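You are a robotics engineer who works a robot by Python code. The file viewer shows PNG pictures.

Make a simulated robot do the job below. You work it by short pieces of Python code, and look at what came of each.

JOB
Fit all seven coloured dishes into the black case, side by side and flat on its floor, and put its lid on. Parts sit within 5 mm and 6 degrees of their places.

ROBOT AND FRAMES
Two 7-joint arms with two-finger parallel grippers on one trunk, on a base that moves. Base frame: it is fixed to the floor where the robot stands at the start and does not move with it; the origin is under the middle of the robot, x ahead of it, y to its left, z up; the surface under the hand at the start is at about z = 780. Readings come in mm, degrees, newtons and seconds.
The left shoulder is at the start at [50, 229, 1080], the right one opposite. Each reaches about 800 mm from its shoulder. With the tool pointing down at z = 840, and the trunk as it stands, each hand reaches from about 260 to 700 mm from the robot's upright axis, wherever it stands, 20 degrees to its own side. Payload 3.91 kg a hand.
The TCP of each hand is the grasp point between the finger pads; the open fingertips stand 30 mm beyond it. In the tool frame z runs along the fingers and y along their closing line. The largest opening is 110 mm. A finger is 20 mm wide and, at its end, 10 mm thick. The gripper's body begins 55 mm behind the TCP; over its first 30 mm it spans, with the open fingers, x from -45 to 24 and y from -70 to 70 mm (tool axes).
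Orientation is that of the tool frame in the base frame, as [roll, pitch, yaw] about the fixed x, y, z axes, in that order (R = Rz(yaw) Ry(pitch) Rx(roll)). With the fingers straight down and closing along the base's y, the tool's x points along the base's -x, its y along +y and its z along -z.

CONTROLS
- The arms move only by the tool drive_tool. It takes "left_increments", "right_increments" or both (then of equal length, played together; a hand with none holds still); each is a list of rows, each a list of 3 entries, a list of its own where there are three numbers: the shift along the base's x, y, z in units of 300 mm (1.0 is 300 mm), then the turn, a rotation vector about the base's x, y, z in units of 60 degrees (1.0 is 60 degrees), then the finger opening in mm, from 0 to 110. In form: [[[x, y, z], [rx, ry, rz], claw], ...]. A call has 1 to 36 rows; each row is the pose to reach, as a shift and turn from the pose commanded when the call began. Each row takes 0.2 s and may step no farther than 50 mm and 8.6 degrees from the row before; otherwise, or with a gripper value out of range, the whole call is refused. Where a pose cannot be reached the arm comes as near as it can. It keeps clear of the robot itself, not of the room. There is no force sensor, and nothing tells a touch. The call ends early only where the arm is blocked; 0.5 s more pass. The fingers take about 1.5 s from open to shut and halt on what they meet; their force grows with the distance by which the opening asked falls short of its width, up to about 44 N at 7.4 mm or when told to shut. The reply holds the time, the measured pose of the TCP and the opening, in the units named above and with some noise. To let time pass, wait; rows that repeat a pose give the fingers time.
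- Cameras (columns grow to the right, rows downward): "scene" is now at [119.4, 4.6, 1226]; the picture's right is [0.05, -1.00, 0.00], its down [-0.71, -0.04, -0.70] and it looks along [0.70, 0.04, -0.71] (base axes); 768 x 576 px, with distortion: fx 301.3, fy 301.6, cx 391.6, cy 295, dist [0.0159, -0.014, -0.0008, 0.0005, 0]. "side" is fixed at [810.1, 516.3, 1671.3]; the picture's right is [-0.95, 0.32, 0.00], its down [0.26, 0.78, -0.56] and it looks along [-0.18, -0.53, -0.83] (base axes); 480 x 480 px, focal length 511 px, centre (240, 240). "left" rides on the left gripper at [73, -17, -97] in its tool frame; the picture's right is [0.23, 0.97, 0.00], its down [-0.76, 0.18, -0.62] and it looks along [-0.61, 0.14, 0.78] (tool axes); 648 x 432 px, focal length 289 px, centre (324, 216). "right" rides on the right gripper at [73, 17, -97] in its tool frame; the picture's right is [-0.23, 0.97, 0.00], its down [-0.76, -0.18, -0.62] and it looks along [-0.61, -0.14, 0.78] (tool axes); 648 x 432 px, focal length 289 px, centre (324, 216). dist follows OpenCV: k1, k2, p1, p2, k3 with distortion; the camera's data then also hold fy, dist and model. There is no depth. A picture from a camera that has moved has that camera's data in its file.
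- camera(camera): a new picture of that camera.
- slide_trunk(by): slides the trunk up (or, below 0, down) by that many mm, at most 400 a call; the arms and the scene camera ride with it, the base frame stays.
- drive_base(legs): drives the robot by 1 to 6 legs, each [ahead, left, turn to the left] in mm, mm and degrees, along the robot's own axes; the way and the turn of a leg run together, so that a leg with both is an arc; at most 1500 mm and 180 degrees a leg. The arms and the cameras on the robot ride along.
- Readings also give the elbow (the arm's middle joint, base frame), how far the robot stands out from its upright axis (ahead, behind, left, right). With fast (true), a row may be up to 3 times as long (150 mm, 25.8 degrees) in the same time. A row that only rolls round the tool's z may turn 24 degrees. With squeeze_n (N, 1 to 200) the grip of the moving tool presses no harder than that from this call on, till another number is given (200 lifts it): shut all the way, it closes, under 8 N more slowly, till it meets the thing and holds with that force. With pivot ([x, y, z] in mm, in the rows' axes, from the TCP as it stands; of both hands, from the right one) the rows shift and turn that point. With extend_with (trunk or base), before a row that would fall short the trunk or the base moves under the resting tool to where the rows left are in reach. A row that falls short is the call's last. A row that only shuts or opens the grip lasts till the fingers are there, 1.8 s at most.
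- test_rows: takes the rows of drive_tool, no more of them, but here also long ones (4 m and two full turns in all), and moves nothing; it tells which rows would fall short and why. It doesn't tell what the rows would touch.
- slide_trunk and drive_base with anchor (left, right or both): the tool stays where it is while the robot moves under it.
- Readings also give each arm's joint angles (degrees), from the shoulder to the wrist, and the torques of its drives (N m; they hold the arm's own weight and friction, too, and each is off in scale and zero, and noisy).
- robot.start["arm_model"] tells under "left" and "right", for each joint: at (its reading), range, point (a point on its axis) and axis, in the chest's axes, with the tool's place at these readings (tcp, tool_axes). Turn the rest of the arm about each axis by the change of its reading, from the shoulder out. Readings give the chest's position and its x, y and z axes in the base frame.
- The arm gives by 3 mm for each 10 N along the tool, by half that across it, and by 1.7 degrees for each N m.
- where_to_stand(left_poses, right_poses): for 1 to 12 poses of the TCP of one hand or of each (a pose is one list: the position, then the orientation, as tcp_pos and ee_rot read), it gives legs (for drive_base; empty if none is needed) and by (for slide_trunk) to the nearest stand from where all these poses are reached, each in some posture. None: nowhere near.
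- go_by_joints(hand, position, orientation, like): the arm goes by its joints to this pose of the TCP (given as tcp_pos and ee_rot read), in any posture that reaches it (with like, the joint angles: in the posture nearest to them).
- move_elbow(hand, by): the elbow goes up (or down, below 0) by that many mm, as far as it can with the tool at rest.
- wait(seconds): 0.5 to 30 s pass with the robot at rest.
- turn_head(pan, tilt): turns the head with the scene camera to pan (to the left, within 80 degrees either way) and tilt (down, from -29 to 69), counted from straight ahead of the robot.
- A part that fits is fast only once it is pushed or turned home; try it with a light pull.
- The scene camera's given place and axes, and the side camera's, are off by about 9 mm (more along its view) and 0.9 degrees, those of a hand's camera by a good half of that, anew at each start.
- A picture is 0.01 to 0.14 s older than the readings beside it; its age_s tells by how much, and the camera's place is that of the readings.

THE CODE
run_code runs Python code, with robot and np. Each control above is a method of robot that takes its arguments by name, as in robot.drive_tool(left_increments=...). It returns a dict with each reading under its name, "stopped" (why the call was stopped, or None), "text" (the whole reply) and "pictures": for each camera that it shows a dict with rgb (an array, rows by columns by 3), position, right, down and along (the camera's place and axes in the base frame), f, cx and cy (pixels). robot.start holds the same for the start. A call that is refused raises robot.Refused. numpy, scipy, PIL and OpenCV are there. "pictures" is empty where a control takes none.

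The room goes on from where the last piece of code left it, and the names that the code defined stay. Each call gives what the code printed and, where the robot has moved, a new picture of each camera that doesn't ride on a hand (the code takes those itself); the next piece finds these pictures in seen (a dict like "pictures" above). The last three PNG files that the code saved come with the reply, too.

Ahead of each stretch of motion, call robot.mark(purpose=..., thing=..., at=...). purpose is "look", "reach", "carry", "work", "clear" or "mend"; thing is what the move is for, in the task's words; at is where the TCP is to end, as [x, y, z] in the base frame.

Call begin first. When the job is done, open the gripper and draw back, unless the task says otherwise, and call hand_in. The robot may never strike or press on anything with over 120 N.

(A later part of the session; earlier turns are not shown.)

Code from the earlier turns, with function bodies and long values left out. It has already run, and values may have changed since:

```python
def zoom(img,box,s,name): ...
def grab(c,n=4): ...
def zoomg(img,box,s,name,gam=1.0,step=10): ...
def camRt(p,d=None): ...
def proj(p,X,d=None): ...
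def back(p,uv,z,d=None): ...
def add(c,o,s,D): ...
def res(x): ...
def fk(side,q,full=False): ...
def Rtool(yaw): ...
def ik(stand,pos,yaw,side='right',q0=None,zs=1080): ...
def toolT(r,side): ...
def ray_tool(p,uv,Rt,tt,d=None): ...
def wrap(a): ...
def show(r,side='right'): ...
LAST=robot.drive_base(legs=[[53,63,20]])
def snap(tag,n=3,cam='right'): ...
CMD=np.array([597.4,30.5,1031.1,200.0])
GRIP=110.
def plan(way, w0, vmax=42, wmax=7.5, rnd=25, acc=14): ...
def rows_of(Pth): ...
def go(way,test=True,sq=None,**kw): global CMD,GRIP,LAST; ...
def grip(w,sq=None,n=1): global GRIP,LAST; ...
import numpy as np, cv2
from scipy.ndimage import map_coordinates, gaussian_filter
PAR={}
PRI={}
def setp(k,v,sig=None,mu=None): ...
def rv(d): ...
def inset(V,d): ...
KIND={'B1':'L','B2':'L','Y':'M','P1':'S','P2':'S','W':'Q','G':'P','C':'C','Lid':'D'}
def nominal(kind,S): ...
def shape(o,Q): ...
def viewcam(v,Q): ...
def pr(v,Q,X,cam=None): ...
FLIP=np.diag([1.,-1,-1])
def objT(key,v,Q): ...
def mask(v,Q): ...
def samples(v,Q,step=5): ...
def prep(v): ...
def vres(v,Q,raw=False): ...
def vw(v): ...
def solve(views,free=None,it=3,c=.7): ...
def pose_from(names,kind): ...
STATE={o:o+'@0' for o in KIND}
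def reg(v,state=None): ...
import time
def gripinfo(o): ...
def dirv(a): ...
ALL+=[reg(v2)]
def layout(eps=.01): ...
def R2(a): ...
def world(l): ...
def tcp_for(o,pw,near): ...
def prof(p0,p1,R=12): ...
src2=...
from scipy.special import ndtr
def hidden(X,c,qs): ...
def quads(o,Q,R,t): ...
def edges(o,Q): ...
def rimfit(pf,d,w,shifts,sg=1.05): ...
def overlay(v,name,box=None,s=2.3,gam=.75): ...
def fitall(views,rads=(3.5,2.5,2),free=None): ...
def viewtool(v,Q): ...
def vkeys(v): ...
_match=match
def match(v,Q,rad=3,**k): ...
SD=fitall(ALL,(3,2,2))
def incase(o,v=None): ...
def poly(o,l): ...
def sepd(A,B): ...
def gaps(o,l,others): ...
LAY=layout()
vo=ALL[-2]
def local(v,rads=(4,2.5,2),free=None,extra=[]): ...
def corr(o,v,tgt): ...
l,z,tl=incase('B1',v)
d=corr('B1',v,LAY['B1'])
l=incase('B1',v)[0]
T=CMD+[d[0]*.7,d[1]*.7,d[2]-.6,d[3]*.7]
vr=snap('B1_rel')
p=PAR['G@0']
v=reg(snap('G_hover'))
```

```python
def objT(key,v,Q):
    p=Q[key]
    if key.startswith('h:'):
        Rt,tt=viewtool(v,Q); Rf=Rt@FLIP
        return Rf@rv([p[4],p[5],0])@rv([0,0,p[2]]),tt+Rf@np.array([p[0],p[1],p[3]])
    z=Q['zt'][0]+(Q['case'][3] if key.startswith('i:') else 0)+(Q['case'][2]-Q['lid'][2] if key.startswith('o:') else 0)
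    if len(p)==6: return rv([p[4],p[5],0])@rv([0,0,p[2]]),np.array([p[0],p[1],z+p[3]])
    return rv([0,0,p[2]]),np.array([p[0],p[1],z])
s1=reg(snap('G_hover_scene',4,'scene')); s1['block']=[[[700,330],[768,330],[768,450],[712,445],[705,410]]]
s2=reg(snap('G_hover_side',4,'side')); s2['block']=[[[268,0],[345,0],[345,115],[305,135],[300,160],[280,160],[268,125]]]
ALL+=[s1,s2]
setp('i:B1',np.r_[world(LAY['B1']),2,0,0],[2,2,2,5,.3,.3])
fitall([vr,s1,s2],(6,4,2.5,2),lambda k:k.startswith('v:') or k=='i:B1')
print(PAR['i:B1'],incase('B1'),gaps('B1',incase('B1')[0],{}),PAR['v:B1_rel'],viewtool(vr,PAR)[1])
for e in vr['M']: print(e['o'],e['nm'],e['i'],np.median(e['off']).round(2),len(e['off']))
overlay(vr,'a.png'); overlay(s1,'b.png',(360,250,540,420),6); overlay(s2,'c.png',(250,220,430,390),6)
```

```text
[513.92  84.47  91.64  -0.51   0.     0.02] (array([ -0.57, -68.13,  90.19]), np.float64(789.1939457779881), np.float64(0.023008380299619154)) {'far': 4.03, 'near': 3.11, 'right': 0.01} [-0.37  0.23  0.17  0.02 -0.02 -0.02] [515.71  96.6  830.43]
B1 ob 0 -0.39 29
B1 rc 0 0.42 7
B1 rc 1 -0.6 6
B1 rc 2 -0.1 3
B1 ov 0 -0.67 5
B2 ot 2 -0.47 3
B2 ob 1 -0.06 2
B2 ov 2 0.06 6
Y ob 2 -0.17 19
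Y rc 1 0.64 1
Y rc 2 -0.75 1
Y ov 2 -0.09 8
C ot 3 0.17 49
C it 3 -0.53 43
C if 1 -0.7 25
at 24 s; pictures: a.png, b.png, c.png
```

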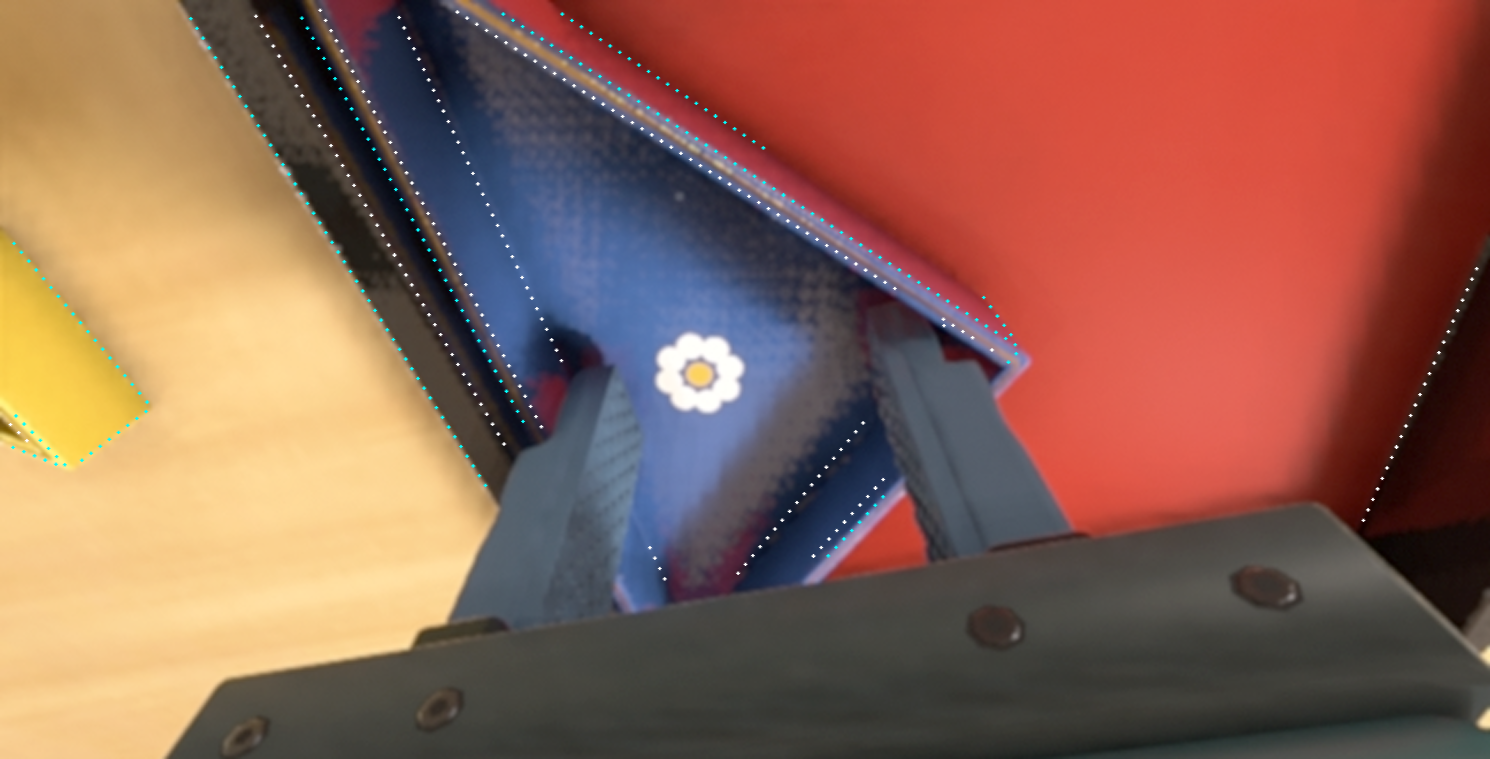

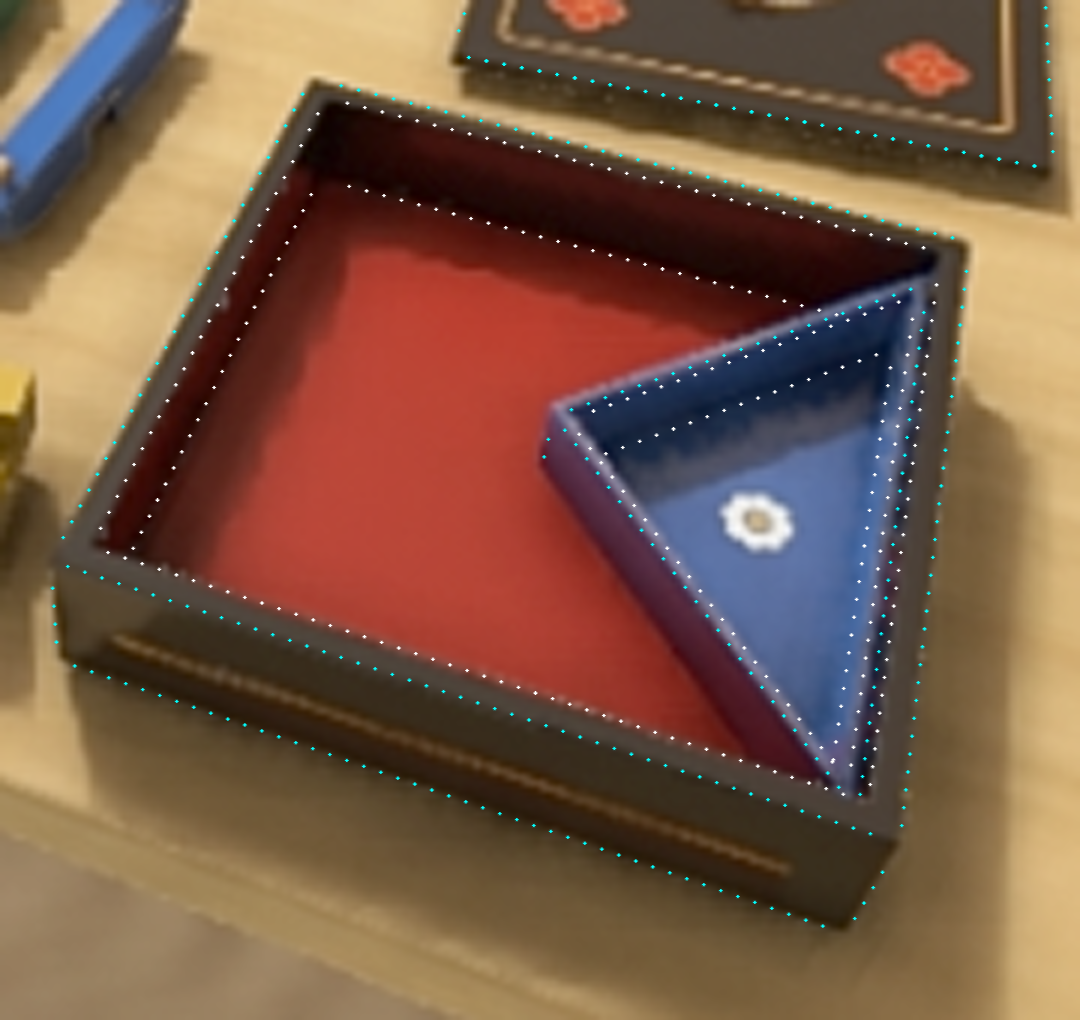

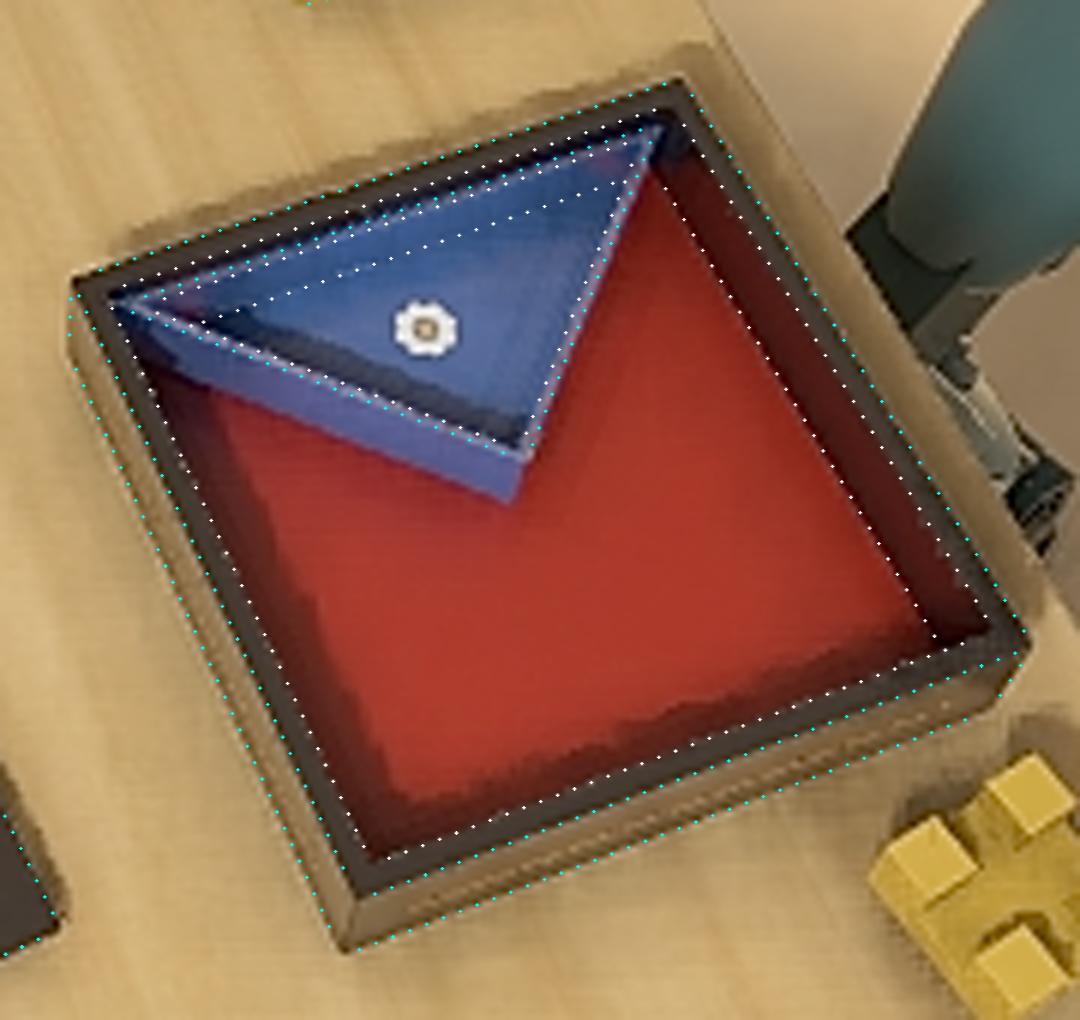

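```python
def rimfit(pf,d,w,shifts,sg=1.05):
    out=[]
    for s in shifts:
        x=d-s; m=np.abs(x)<w/2+4.5; x=x[m]
        a=ndtr((x+w/2)/sg); b=ndtr((x-w/2)/sg); ln=ndtr((x+w*.13)/sg)-ndtr((x-w*.13)/sg)
        wt=1/(1+np.exp((np.abs(x)-w/2-2.6)/.4))
        B=np.c_[1-a,a-b,ln,b]*wt[:,None]; Y=pf[m]*wt[:,None]
        co=np.linalg.solve(B.T@B+1e-6*np.eye(4),B.T@Y); r=((B@co-Y)**2).sum()
        St=ndtr((x[None]-np.linspace(-w/2-1,w/2+1,15)[:,None])/(sg*1.2)); ww=wt*wt
        Yc=pf[m]-(ww@pf[m])/ww.sum(); Sc=St-(St@ww)[:,None]/ww.sum(); tot=(ww[:,None]*Yc**2).sum()
        rs=(tot-(((Sc*ww)@Yc)**2).sum(1)/((Sc*Sc)@ww)).min()
        out.append(np.sqrt((r+40)/(tot+40)*(r+40)/(rs+40)))
    return np.array(out)
src2b=src2.replace("b>np.log(.12)","b>np.log(.25)").replace("b<np.log(.04)","b<np.log(.1)")
i0=src2b.index('def match('); i1=src2b.index('_ov=overlay'); exec(src2b[i0:i1].replace('def match(','def _match('))
def flower(v,o,rad=8):
    R,t=objT(v['objs'][o],v,PAR); X=(R@np.array([0,0,PAR['dish'][4]])+t)[None]; cam=viewcam(v,PAR)
    if ((X-cam[1])@cam[0][2])[0]<40: return None
    an=np.linspace(0,2*np.pi,24,endpoint=False); ring=X+(np.c_[np.cos(an),np.sin(an),0*an]*5.5)@R.T
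    qs=[]
    for k,key in v['objs'].items(): qs+=quads(k,PAR,*objT(key,v,PAR))
    if hidden(ring,cam[1],qs).any(): return None
    uv=pr(v,PAR,ring); H,W=v['rgb'].shape[:2]
    if uv.min()<6 or uv[:,0].max()>W-6 or uv[:,1].max()>H-6 or mask(v,PAR)[uv[:,1].astype(int),uv[:,0].astype(int)].any(): return None
    # template: petals ring against the centre disc, in the least of the colour channels (blue or green)
    im=v['rgb'].astype(np.float32); ch=gaussian_filter(im.min(2),.5)
    u0=pr(v,PAR,X)[0]; best=None
    gx=np.arange(-10,10.1,.8); G=np.array([(a,b) for a in gx for b in gx if np.hypot(a,b)<=7.0]); rr_=np.hypot(*G.T)
    sc=np.linalg.norm(uv-u0,axis=1).mean()/5.5; sg=max(.5,1.1/sc)
    tp=ndtr((rr_-FR[0])/sg)*ndtr((FR[1]-rr_)/sg); tp=(tp-tp.mean())*(-1 if o=='W' else 1); tp/=np.linalg.norm(tp)
    U=pr(v,PAR,X+np.c_[G,0*rr_]@R.T)-.5; c=np.zeros(2)
    for rng,st in ((rad,1.),(1,.2),(.2,.05)):
        dl=np.array([(a,b) for a in np.arange(-rng,rng+1e-6,st) for b in np.arange(-rng,rng+1e-6,st)])+c
        Pn=U[None]+dl[:,None]; val=map_coordinates(ch,[Pn[...,1],Pn[...,0]],order=1,mode='nearest'); val-=val.mean(1,keepdims=True)
        s=val@tp/(np.linalg.norm(val,axis=1)+1e-6); c=dl[s.argmax()]
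    return u0+c,c,s.max()
FR=[3.6,9.3]
for x in [ALL[4],ALL[10],ALL[11],vr,v,s1,s2]:
    for o in LAY:
        f=flower(x,o,6 if x['name']=='right' else 3)
        if f: print(x['tag'],o,f[1].round(2),round(f[2],2))
zoomg(vr['rgb'],(270,130,340,195),12,'a.png',1)
```

```text
A_high B1 [-0.05  0.35] 0.99
A_high B2 [-0.35  0.25] 0.98
A_high P1 [0.3  0.45] 0.8
B1_lift B1 [-0.35  0.35] 0.96
B1_lift Y [-0.2   0.25] 0.97
B1_lift P1 [ 0.6 -0.1] 0.85
B1_over B1 [-0.45  0.45] 0.96
B1_rel B1 [1.8 4. ] 0.96
G_hover G [1.4 0.2] 0.83
G_hover_scene B1 [-0.35 -1.75] 0.96
G_hover_scene Y [-0.  -0.5] 0.97
G_hover_scene G [ 0.05 -0.65] 0.83
G_hover_side B1 [-0.   -0.25] 0.92
G_hover_side B2 [-0.3 -0.2] 0.92
G_hover_side Y [-0.  -0.3] 0.95
G_hover_side W [-0.3  -0.15] 0.85
at 24 s; pictures: a.png
```

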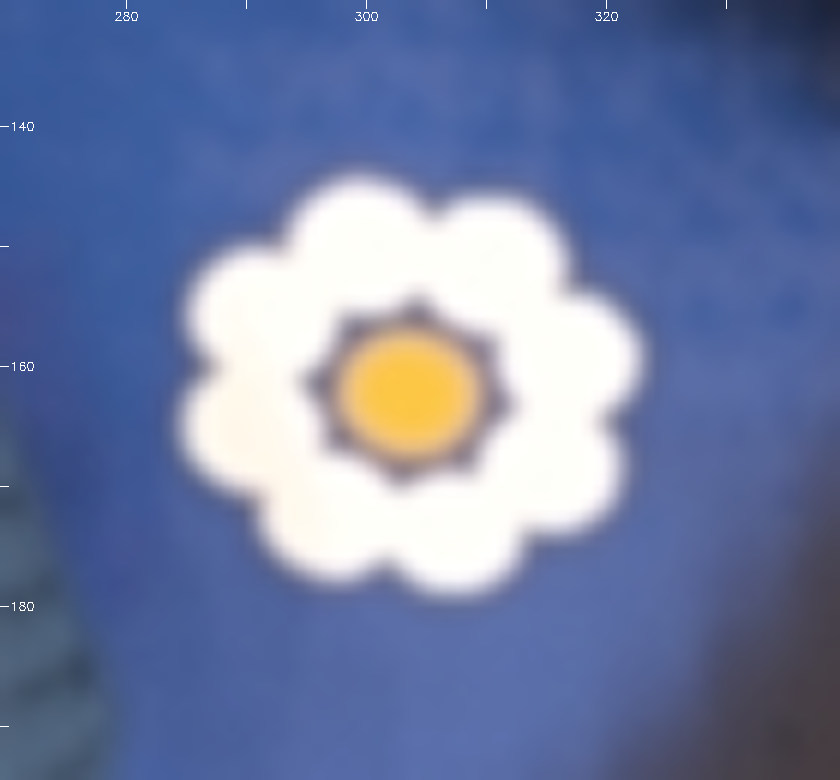

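```python
def flx(Q): return np.array([0,0,Q['dish'][4]])
def match(v,Q,rad=3,fr=None,**k):
    M=_match(v,Q,rad,**k); v['M']=[e for e in M if e['nm']!='if']
    pts=[p for p in v.get('pts',[]) if p[0]=='tool' or p[1] is not flx]
    for o in v['objs']:
        if KIND[o] in 'CD': continue
        f=flower(v,o,fr or (7 if v['name']=='right' else 3))
        if f and f[2]>.8: pts.append((o,flx,f[0],.3 if f[2]>.9 else .6))
    v['pts']=pts; return v['M']
_hid=hidden
def samples_fix(): pass
setp('case',[108.7,100.65,47.2,13.6],[2,2,3,3])
setp('i:B1',world(LAY['B1']),[2,2,2])
def quads(o,Q,R,t):
    O,I,h,f,l=shape(o,Q); out=[]
    for V in ([O,I] if I is not None else [O]):
        for i in range(len(V)):
            a=np.r_[V[i],l]; b=np.r_[V[(i+1)%len(V)],l]
            out.append((R@a+t,R@(b-a),R@np.array([0,0,h-l])))
    if KIND[o]!='C': out.append((O,f if f is not None else h,R,t))
    return out
t0=time.time(); SD=fitall(ALL,(3,2,2)); print(time.time()-t0)
for k in SD:
    if not k.startswith('v:'): print(k,PAR[k],SD[k])
for x in ALL: print(x['tag'],len(vres(x,PAR)),np.median(np.abs(vres(x,PAR))).round(2),PAR.get('v:'+x['tag']))
print(incase('B1'),gaps('B1',incase('B1')[0],{}))
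overlay(vr,'a.png'); overlay(s1,'b.png',(360,250,540,420),6); overlay(v,'c.png')
```

```text
82.97633481025696
cam:scene [-4.32  1.83  6.29 -0.15 -0.73  0.26 -0.17] [0.69 0.92 1.31 0.07 0.08 0.07 0.21]
dish [198.68   0.95   3.    27.15   3.7 ] [0.48 0.07 0.01 0.09 0.12]
case [108.77 100.48  46.93  12.23] [0.15 0.15 0.22 0.28]
lid [108.84  11.92  11.92] [0.19 0.37 0.44]
zt [779.38] [0.97]
B1@0 [ 612.03 -127.44   15.59] [0.32 0.35 0.11]
B2@0 [ 742.22 -174.18  -31.8 ] [0.4  0.41 0.12]
Y@0 [434.9  -87.17 131.38] [0.3  0.29 0.1 ]
P1@0 [736.64 -57.46 150.31] [0.38 0.4  0.17]
P2@0 [ 882.28 -237.46   84.42] [0.64 0.6  0.47]
W@0 [ 884.24 -139.82   63.42] [0.57 0.56 0.45]
G@0 [ 459.02 -224.48  -17.15] [0.35 0.33 0.14]
C@0 [513.05 152.67   1.4 ] [0.41 0.37 0.09]
Lid@0 [814.79 135.43   5.69] [0.57 0.55 0.13]
cam:side [-4.23  1.98  6.24  0.34  0.67 -0.75 -0.07] [1.72 1.61 2.9  0.08 0.09 0.06 0.26]
cam:left [-0.71 -1.93  1.09  0.27  0.53 -0.32 -0.1 ] [1.   1.26 1.59 0.14 0.13 0.12 0.27]
cam:right [-2.48  3.65  2.98  0.42 -0.51 -0.12 -0.24] [0.32 0.61 0.85 0.05 0.05 0.06 0.12]
B1@1 [596.4  -59.89  15.66] [0.3  0.32 0.11]
h:B1 [  1.66  11.15 -89.16 -42.33  -0.23  -0.1 ] [0.3  0.29 0.15 0.97 0.49 0.45]
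i:B1 [515.16  85.78  91.01] [0.37 0.34 0.13]
start_scene 701 0.23 [-0.01  0.12 -0.06 -0.   -0.01  0.01]
start_side 848 0.2 None
start_left 636 0.18 [-0.04 -0.04 -0.07 -0.02 -0.03 -0.06]
start_r 271 0.21 [ 0.35 -0.17 -0.36 -0.07  0.04 -0.02]
A_high 440 0.23 [-0.2   0.13  0.2   0.02  0.02  0.05]
A_scene 859 0.19 [-0.01  0.06 -0.04 -0.02 -0.   -0.01]
B1_hover 241 0.2 [-0.11  0.26 -0.14 -0.03 -0.03 -0.02]
B1_scene 760 0.17 [-0.11  0.02  0.06 -0.   -0.01 -0.  ]
B1_side 831 0.19 None
B1_in 243 0.23 [-0.12 -0.46 -0.6  -0.   -0.07 -0.03]
B1_lift 323 0.23 [ 0.19  0.26  0.61 -0.03  0.02  0.01]
B1_over 210 0.26 [ 0.4  -0.28  0.49 -0.02 -0.    0.02]
B1_over_scene 576 0.18 [ 0.08 -0.01  0.12 -0.    0.01  0.  ]
B1_low 181 0.23 [-0.44  0.07  0.04  0.07  0.   -0.04]
B1_rel 205 0.22 [-0.07  0.22 -0.03 -0.04 -0.01 -0.  ]
G_hover 62 0.19 [-0.04 -0.03 -0.1   0.02  0.01  0.03]
G_hover_scene 816 0.18 [ 0.07 -0.13 -0.13  0.    0.   -0.01]
G_hover_side 846 0.19 None
(array([  0.48, -66.93,  89.61]), np.float64(791.6067104780305), np.float64(0.0)) {'far': 3.19, 'near': 3.71, 'right': 0.74}
at 24 s; pictures: a.png, b.png, c.png
```

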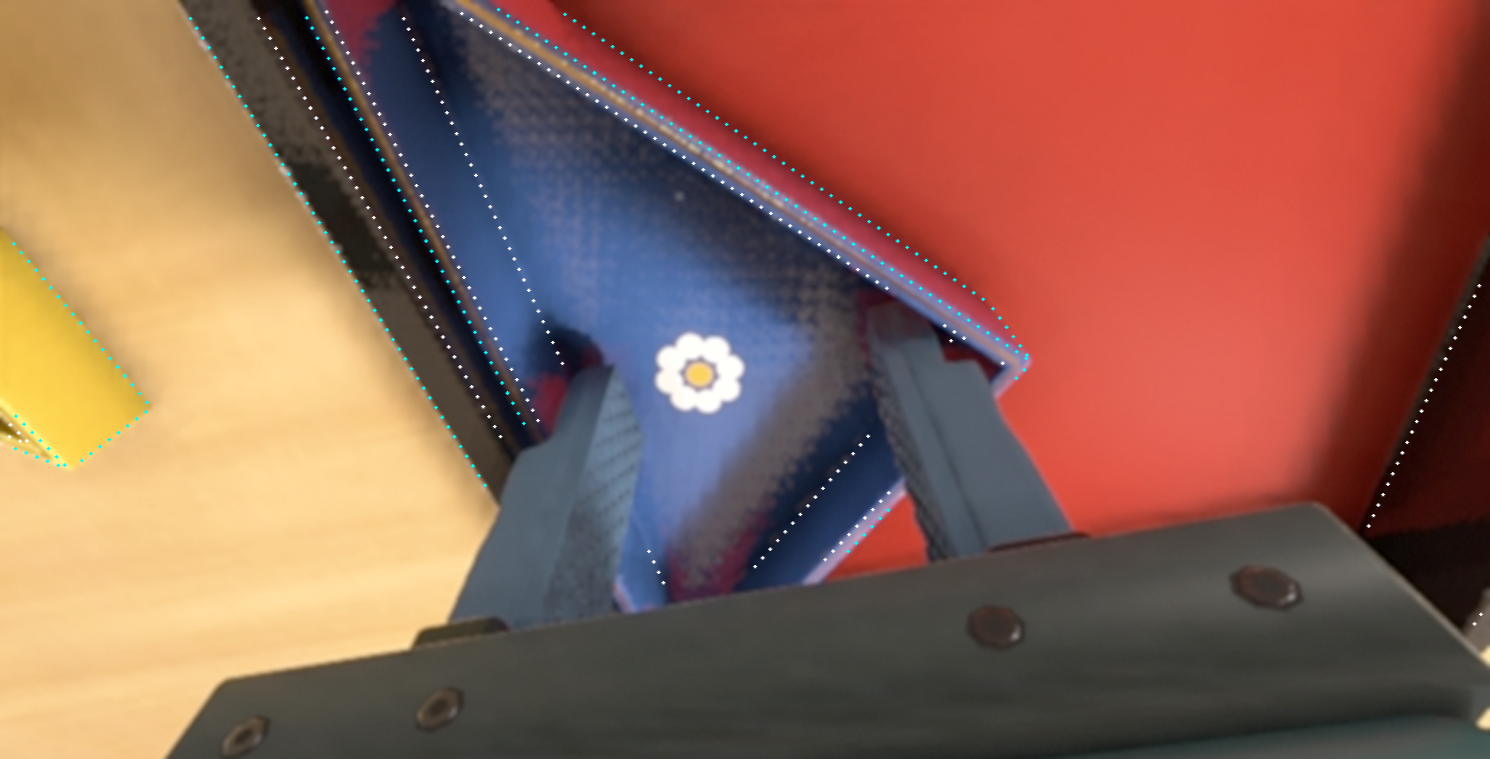

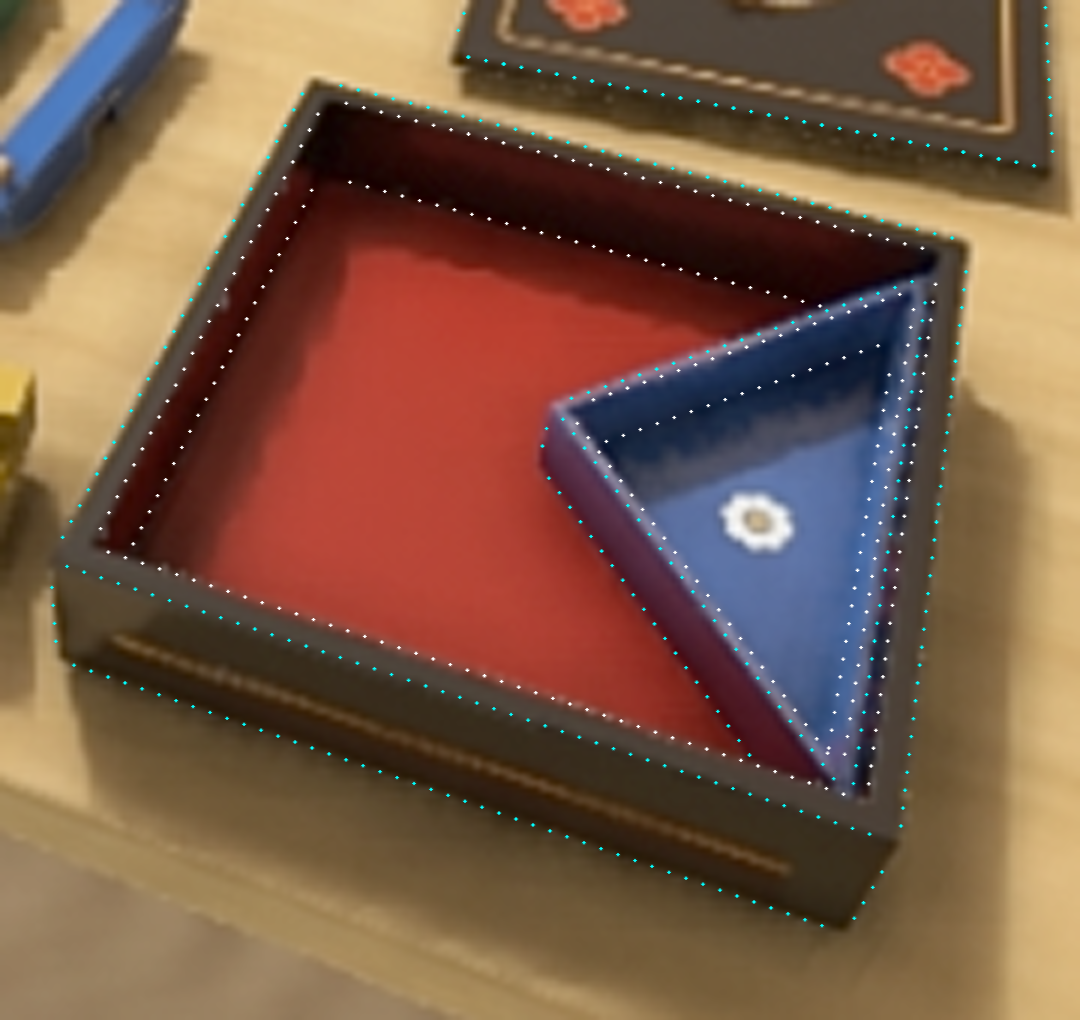

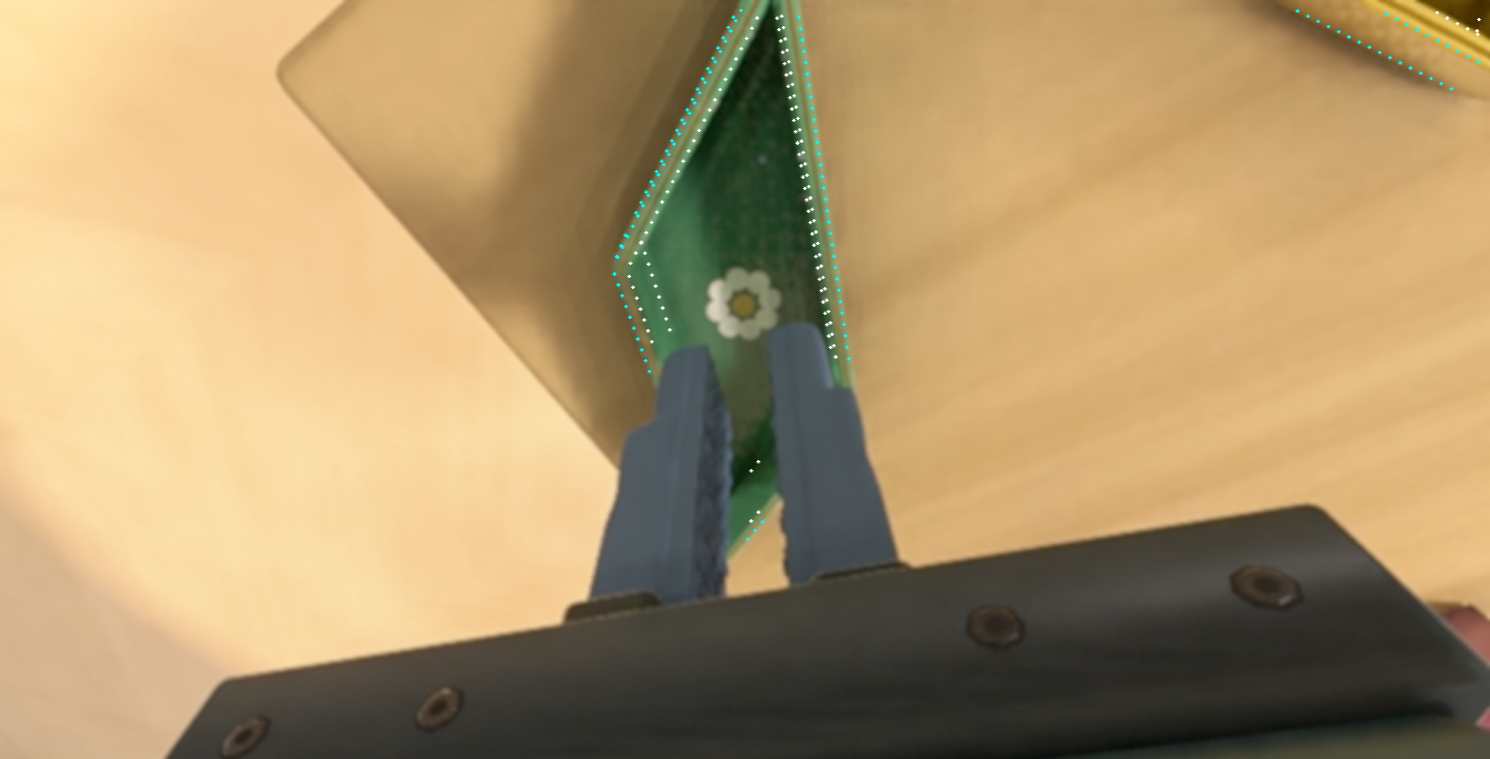

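```python
def down_grip(o,name,yaw,w_in,extra=5.5,z=825):
    p=PAR[STATE[o]]; c,w=gripinfo(o); g=p[:2]+c*dirv(p[2])
    robot.mark(purpose='reach',thing=name,at=[float(g[0]),float(g[1]),float(z)])
    if not go([[g[0],g[1],CMD[2]-6,yaw,w_in],[g[0],g[1],z,yaw,w_in]],rnd=4,acc=8): return None
    if abs(LAST['right_tcp_pos'][2]-z)>2.5: print('STOPPED HIGH'); return None
    grip(w+extra+(2.5 if KIND[o]!='P' else 0.5)); print('contact expected',w)
    v=snap(o+'_grip'); Rt,tt=toolT(LAST,'right'); yw=np.degrees(np.arctan2(Rt[1,0],Rt[0,0]))
    hz=PAR['zt'][0]-(tt[2]+v['position'][2]-(Rt@PAR['_Xt'])[2])/2
    setp('h:'+o,np.r_[R2(-yw)@(p[:2]-tt[:2]),wrap(p[2]-yw),hz,0,0],[3,3,3,1,.5,.5])
    STATE[o]='h:'+o; reg(v); ALL.append(v); print('before',PAR['h:'+o])
    local(v,(5,3,2)); print('held',PAR['h:'+o],PAR['v:'+v['tag']]); overlay(v,'a.png'); return v
vg=down_grip('G','green dish',PAR['G@0'][2]+180,11)
```

```text
4 rows; cmd [ 459.02 -224.48  825.    162.85] 11.0
t 25.3 stopped None tcp [460.1, -224.4, 825.9] [179.9, -0.1, 162.7] w 11.3 q [78.2, 98.3, -92.4, 125.3, -96.8, 77.5, -115.1] chest [41.3, 69.1, 1079.0] base [42.1, 70.7, 20.1]
t 30.5 stopped None tcp [460.1, -224.5, 825.9] [179.9, -0.1, 162.7] w 23.0 q [78.2, 98.3, -92.4, 125.3, -96.7, 77.5, -115.1] chest [41.3, 69.1, 1079.0] base [42.1, 70.7, 20.1]
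contact expected 21.759662283490137
before [   1.04    0.3  -179.85  -45.7     0.      0.  ]
held [   1.87   -0.29 -180.08  -44.93   -0.57    0.46] [-0.42  0.48  0.13  0.02  0.01  0.02]
at 31 s; pictures: scene, side, a.png
```

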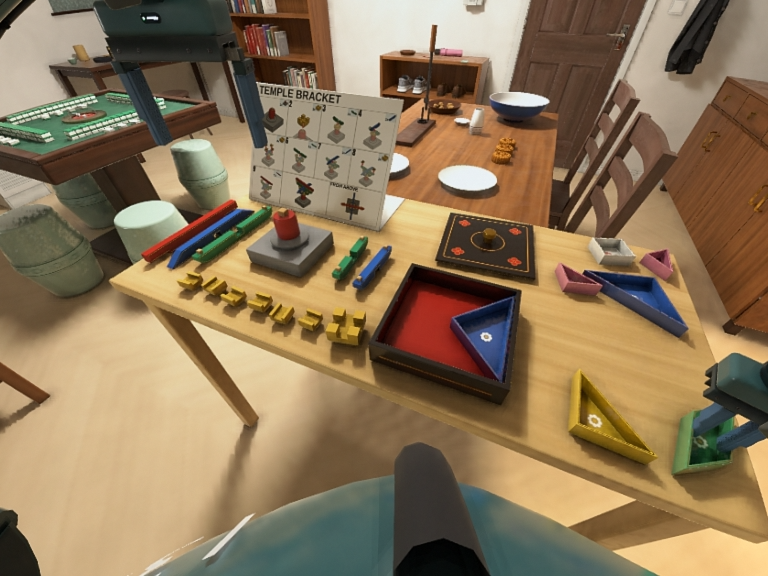

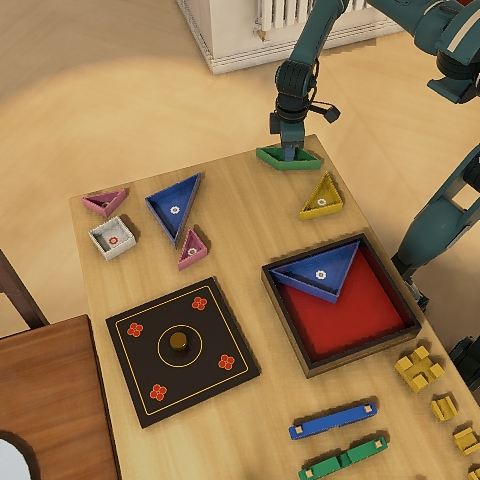

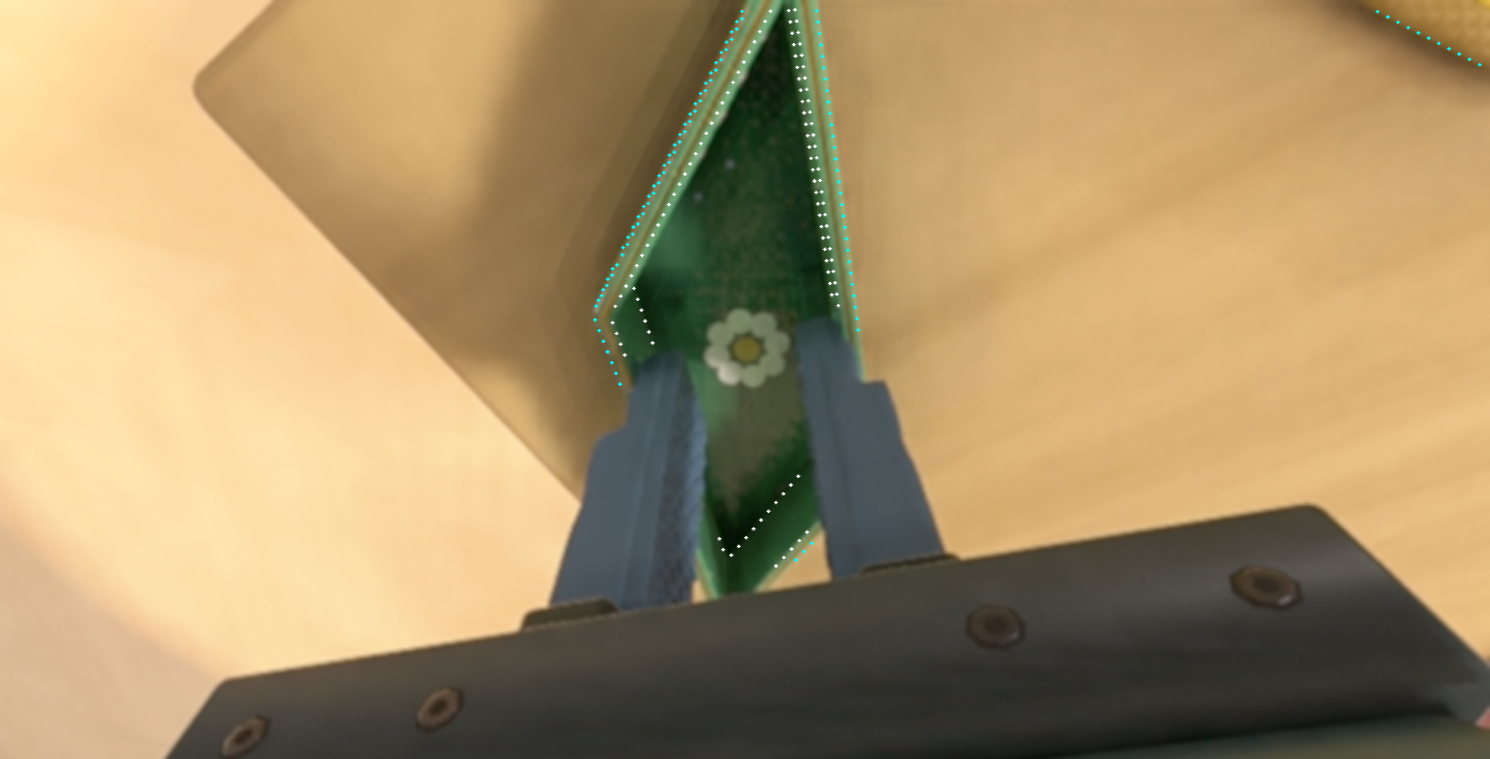

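```python
def placed(): return {k:incase(k)[0] for k in LAY if STATE[k].startswith('i:')}
def carry(o,name,tgt,near,vg,zc=897,clear=7):
    xy,yaw=tcp_for(o,world(tgt),near); h=PAR['h:'+o]
    zf=PAR['zt'][0]+PAR['case'][3]-h[3]; zh=PAR['zt'][0]+PAR['case'][2]-h[3]+clear
    robot.mark(purpose='carry',thing=name,at=[float(xy[0]),float(xy[1]),float(zf)])
    u=(xy-CMD[:2])/np.linalg.norm(xy-CMD[:2]); dy=yaw-CMD[3]
    way=[[CMD[0],CMD[1],866,CMD[3],GRIP],[*(CMD[:2]+u*25),zc,CMD[3]+.06*dy,GRIP],[*(xy-u*12),zc+4,yaw-.02*dy,GRIP],[*xy,zh+10,yaw,GRIP],[*xy,zh,yaw,GRIP]]
    if not go(way,rnd=12,acc=10): return None
    v=reg(snap(o+'_over')); ALL.append(v)
    s1=reg(snap(o+'_over_scene',3,'scene')); s1['tv']=v
    local(v,(5,3,2)); local(v,(2,),extra=[vg])
    l,z,tl=incase(o,v); print('held',PAR['h:'+o],'view',PAR['v:'+v['tag']]); print('in case',l,'target',tgt,'z',z,'tilt',tl,gaps(o,l,placed()),'tool',viewtool(v,PAR)[1])
    overlay(v,'a.png'); overlay(s1,'b.png',box_case(s1),5); return v
def box_case(s,m=22):
    R,t=objT(STATE['C'],s,PAR); uv=pr(s,PAR,np.array([[a,b,c] for a in(-109,109) for b in(-109,109) for c in(0,47)])@R.T+t)
    H,W=s['rgb'].shape[:2]
    return (max(0,int(uv[:,0].min()-m)),max(0,int(uv[:,1].min()-m)),min(W,int(uv[:,0].max()+m)),min(H,int(uv[:,1].max()+m)))
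LAY=layout()
vo=carry('G','green dish',LAY['G']+[0,-.5,0],181,vg)
```

```text
17 rows; cmd [488.01 226.54 878.24 181.48] 27.759662283490137
t 35.1 stopped None tcp [488.4, 226.8, 878.3] [-179.8, 0.1, -178.5] w 23.0 q [88.0, 13.6, -89.4, 84.5, -92.1, 90.1, -90.6] chest [40.1, 71.8, 1079.1] base [42.1, 70.7, 20.1]
held [   2.02   -0.57 -179.91  -44.48   -0.9     0.81] view [ 0.35 -0.55  0.45  0.01  0.    0.01]
in case [-24.31  74.66   0.22] target [-25.08  74.75   0.  ] z 834.5249556760974 tilt 1.192886847237981 {'near': 3.88, 'left': 1.85} tool [488.85 226.32 879.02]
at 35 s; pictures: scene, side, a.png, b.png
```

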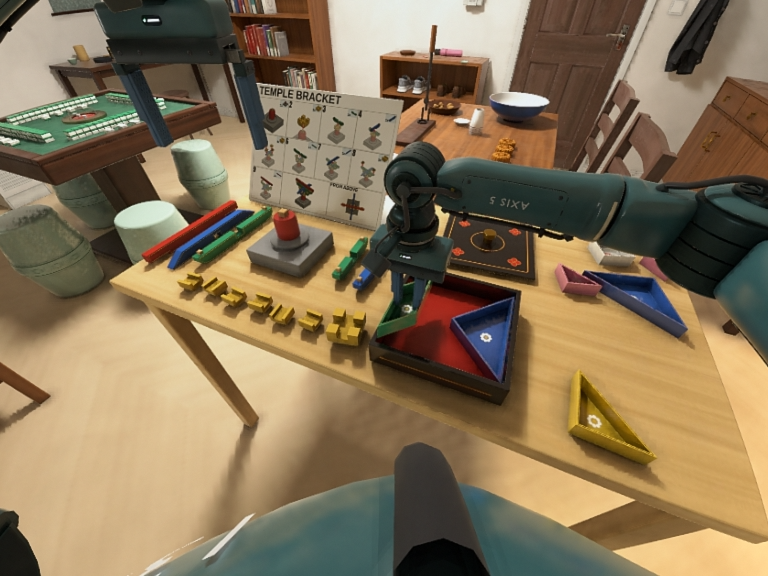

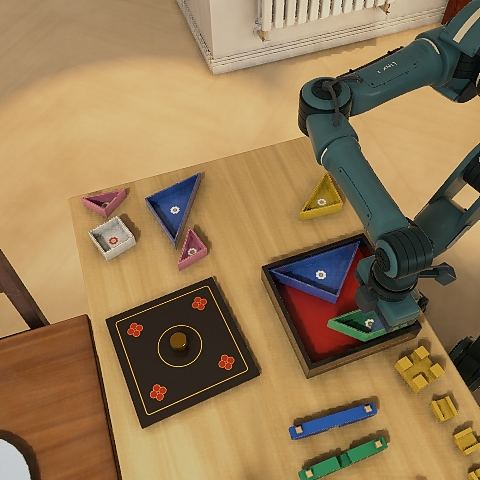

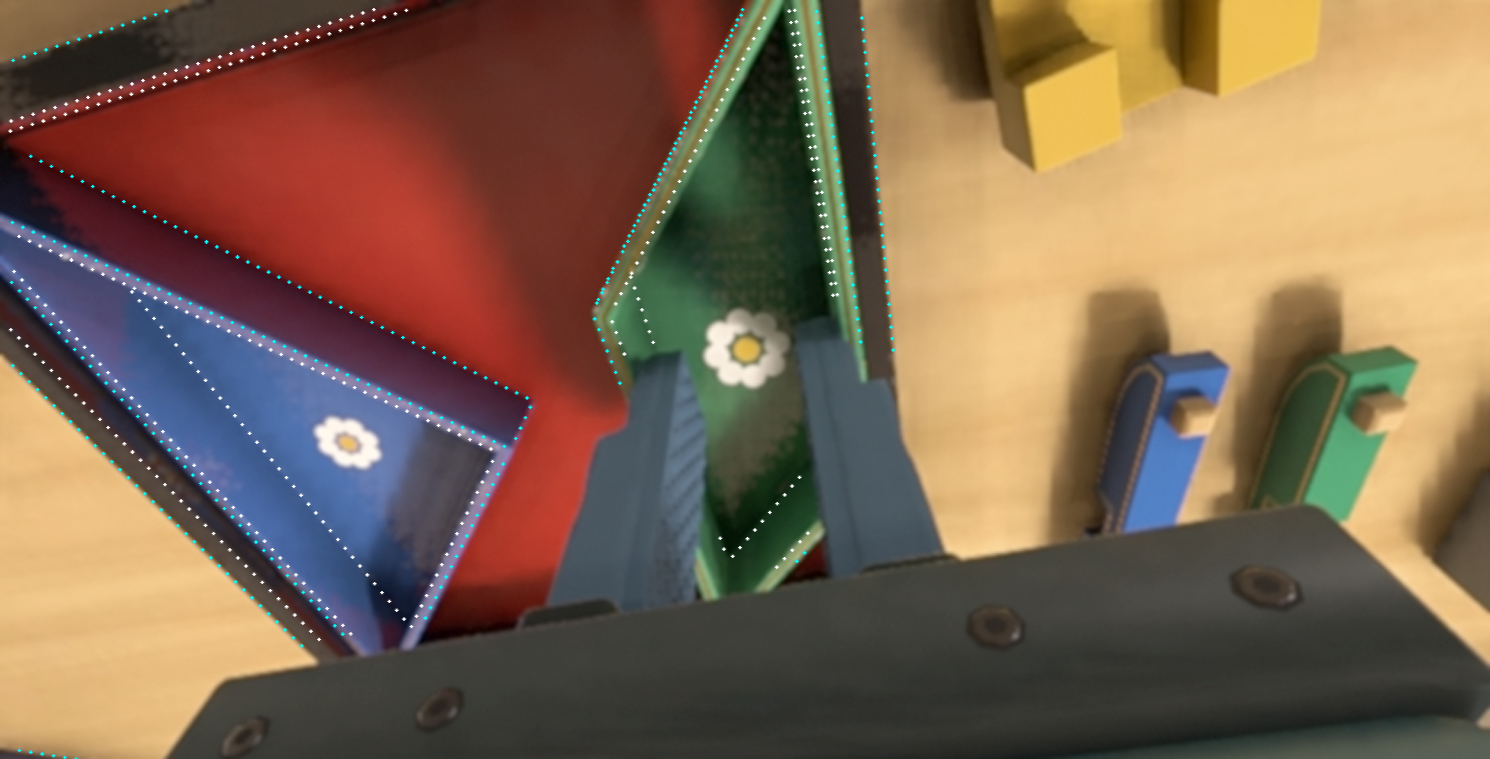

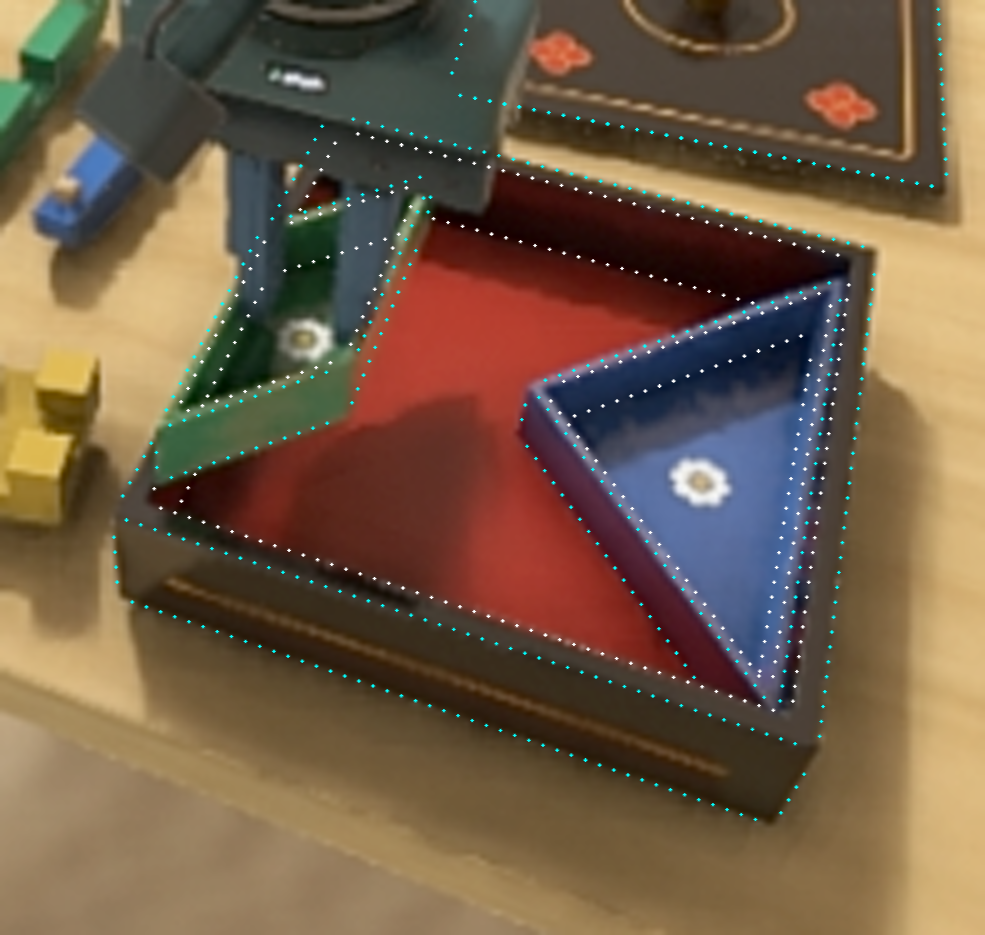

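```python
def tighten(o,vg):
    Rt,tt=viewtool(vg,PAR); Rf=Rt@FLIP; up=Rf.T@[0,0,1.]
    mu,sg=PRI['h:'+o]; mu[3]=PAR['zt'][0]-tt[2]; mu[4]=-np.degrees(up[1]); mu[5]=np.degrees(up[0]); sg[3:]=[.3,.12,.12]
def report(o,v,tgt):
    l,z,tl=incase(o,v); print('held',PAR['h:'+o],'view',PAR['v:'+v['tag']]); print('in case',l,'target',tgt,'above floor',round(z-PAR['zt'][0]-PAR['case'][3],2),gaps(o,l,placed()),'tool',viewtool(v,PAR)[1])
def lower(o,name,tgt,vo,vg,gain=1.0,dz=0.0):
    d=corr(o,vo,tgt); print('corr',d); T=CMD+[d[0]*gain,d[1]*gain,d[2]+dz,d[3]*gain]
    robot.mark(purpose='carry',thing=name,at=[float(x) for x in T[:3]])
    go([[T[0],T[1],CMD[2]-4,T[3],GRIP],[*T,GRIP]],vmax=9,acc=4,rnd=2)
    v=reg(snap(o+'_low')); ALL.append(v)
    local(v,(5,3,2),free=lambda k:k=='v:'+v['tag']); local(v,(2,),extra=[vg,vo]); report(o,v,tgt); overlay(v,'a.png'); return v
tighten('G',vg); local(vo,(2,2),extra=[vg]); report('G',vo,LAY['G'])
vl=lower('G','green dish',LAY['G']+[0,-.2,0],vo,vg)
```

```text
held [   1.65   -0.16 -179.93  -45.54    0.06    0.18] view [ 0.35 -0.55  0.45  0.01  0.    0.01]
in case [-23.94  74.25   0.2 ] target [-25.08  75.25   0.  ] above floor 41.86 {'near': 4.26, 'left': 2.27} tool [488.85 226.32 879.02]
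corr [ -1.17   0.77 -41.86  -0.2 ]
7 rows; cmd [486.85 227.31 836.38 181.29] 27.759662283490137
t 37.4 stopped None tcp [485.5, 226.3, 837.3] [180.0, 0.1, -178.6] w 23.0 q [84.2, 13.4, -91.8, 83.8, -95.2, 86.3, -90.8] chest [40.0, 71.7, 1079.1] base [42.1, 70.7, 20.1]
held [   1.47   -0.15 -179.91  -45.53    0.1     0.12] view [-0.13 -0.11  0.84 -0.04 -0.01  0.02]
in case [-26.36  74.97   0.16] target [-25.08  75.05   0.  ] above floor 0.55 {'near': 1.85, 'left': 1.56} tool [486.31 226.83 837.69]
at 37 s; pictures: scene, side, a.png
```

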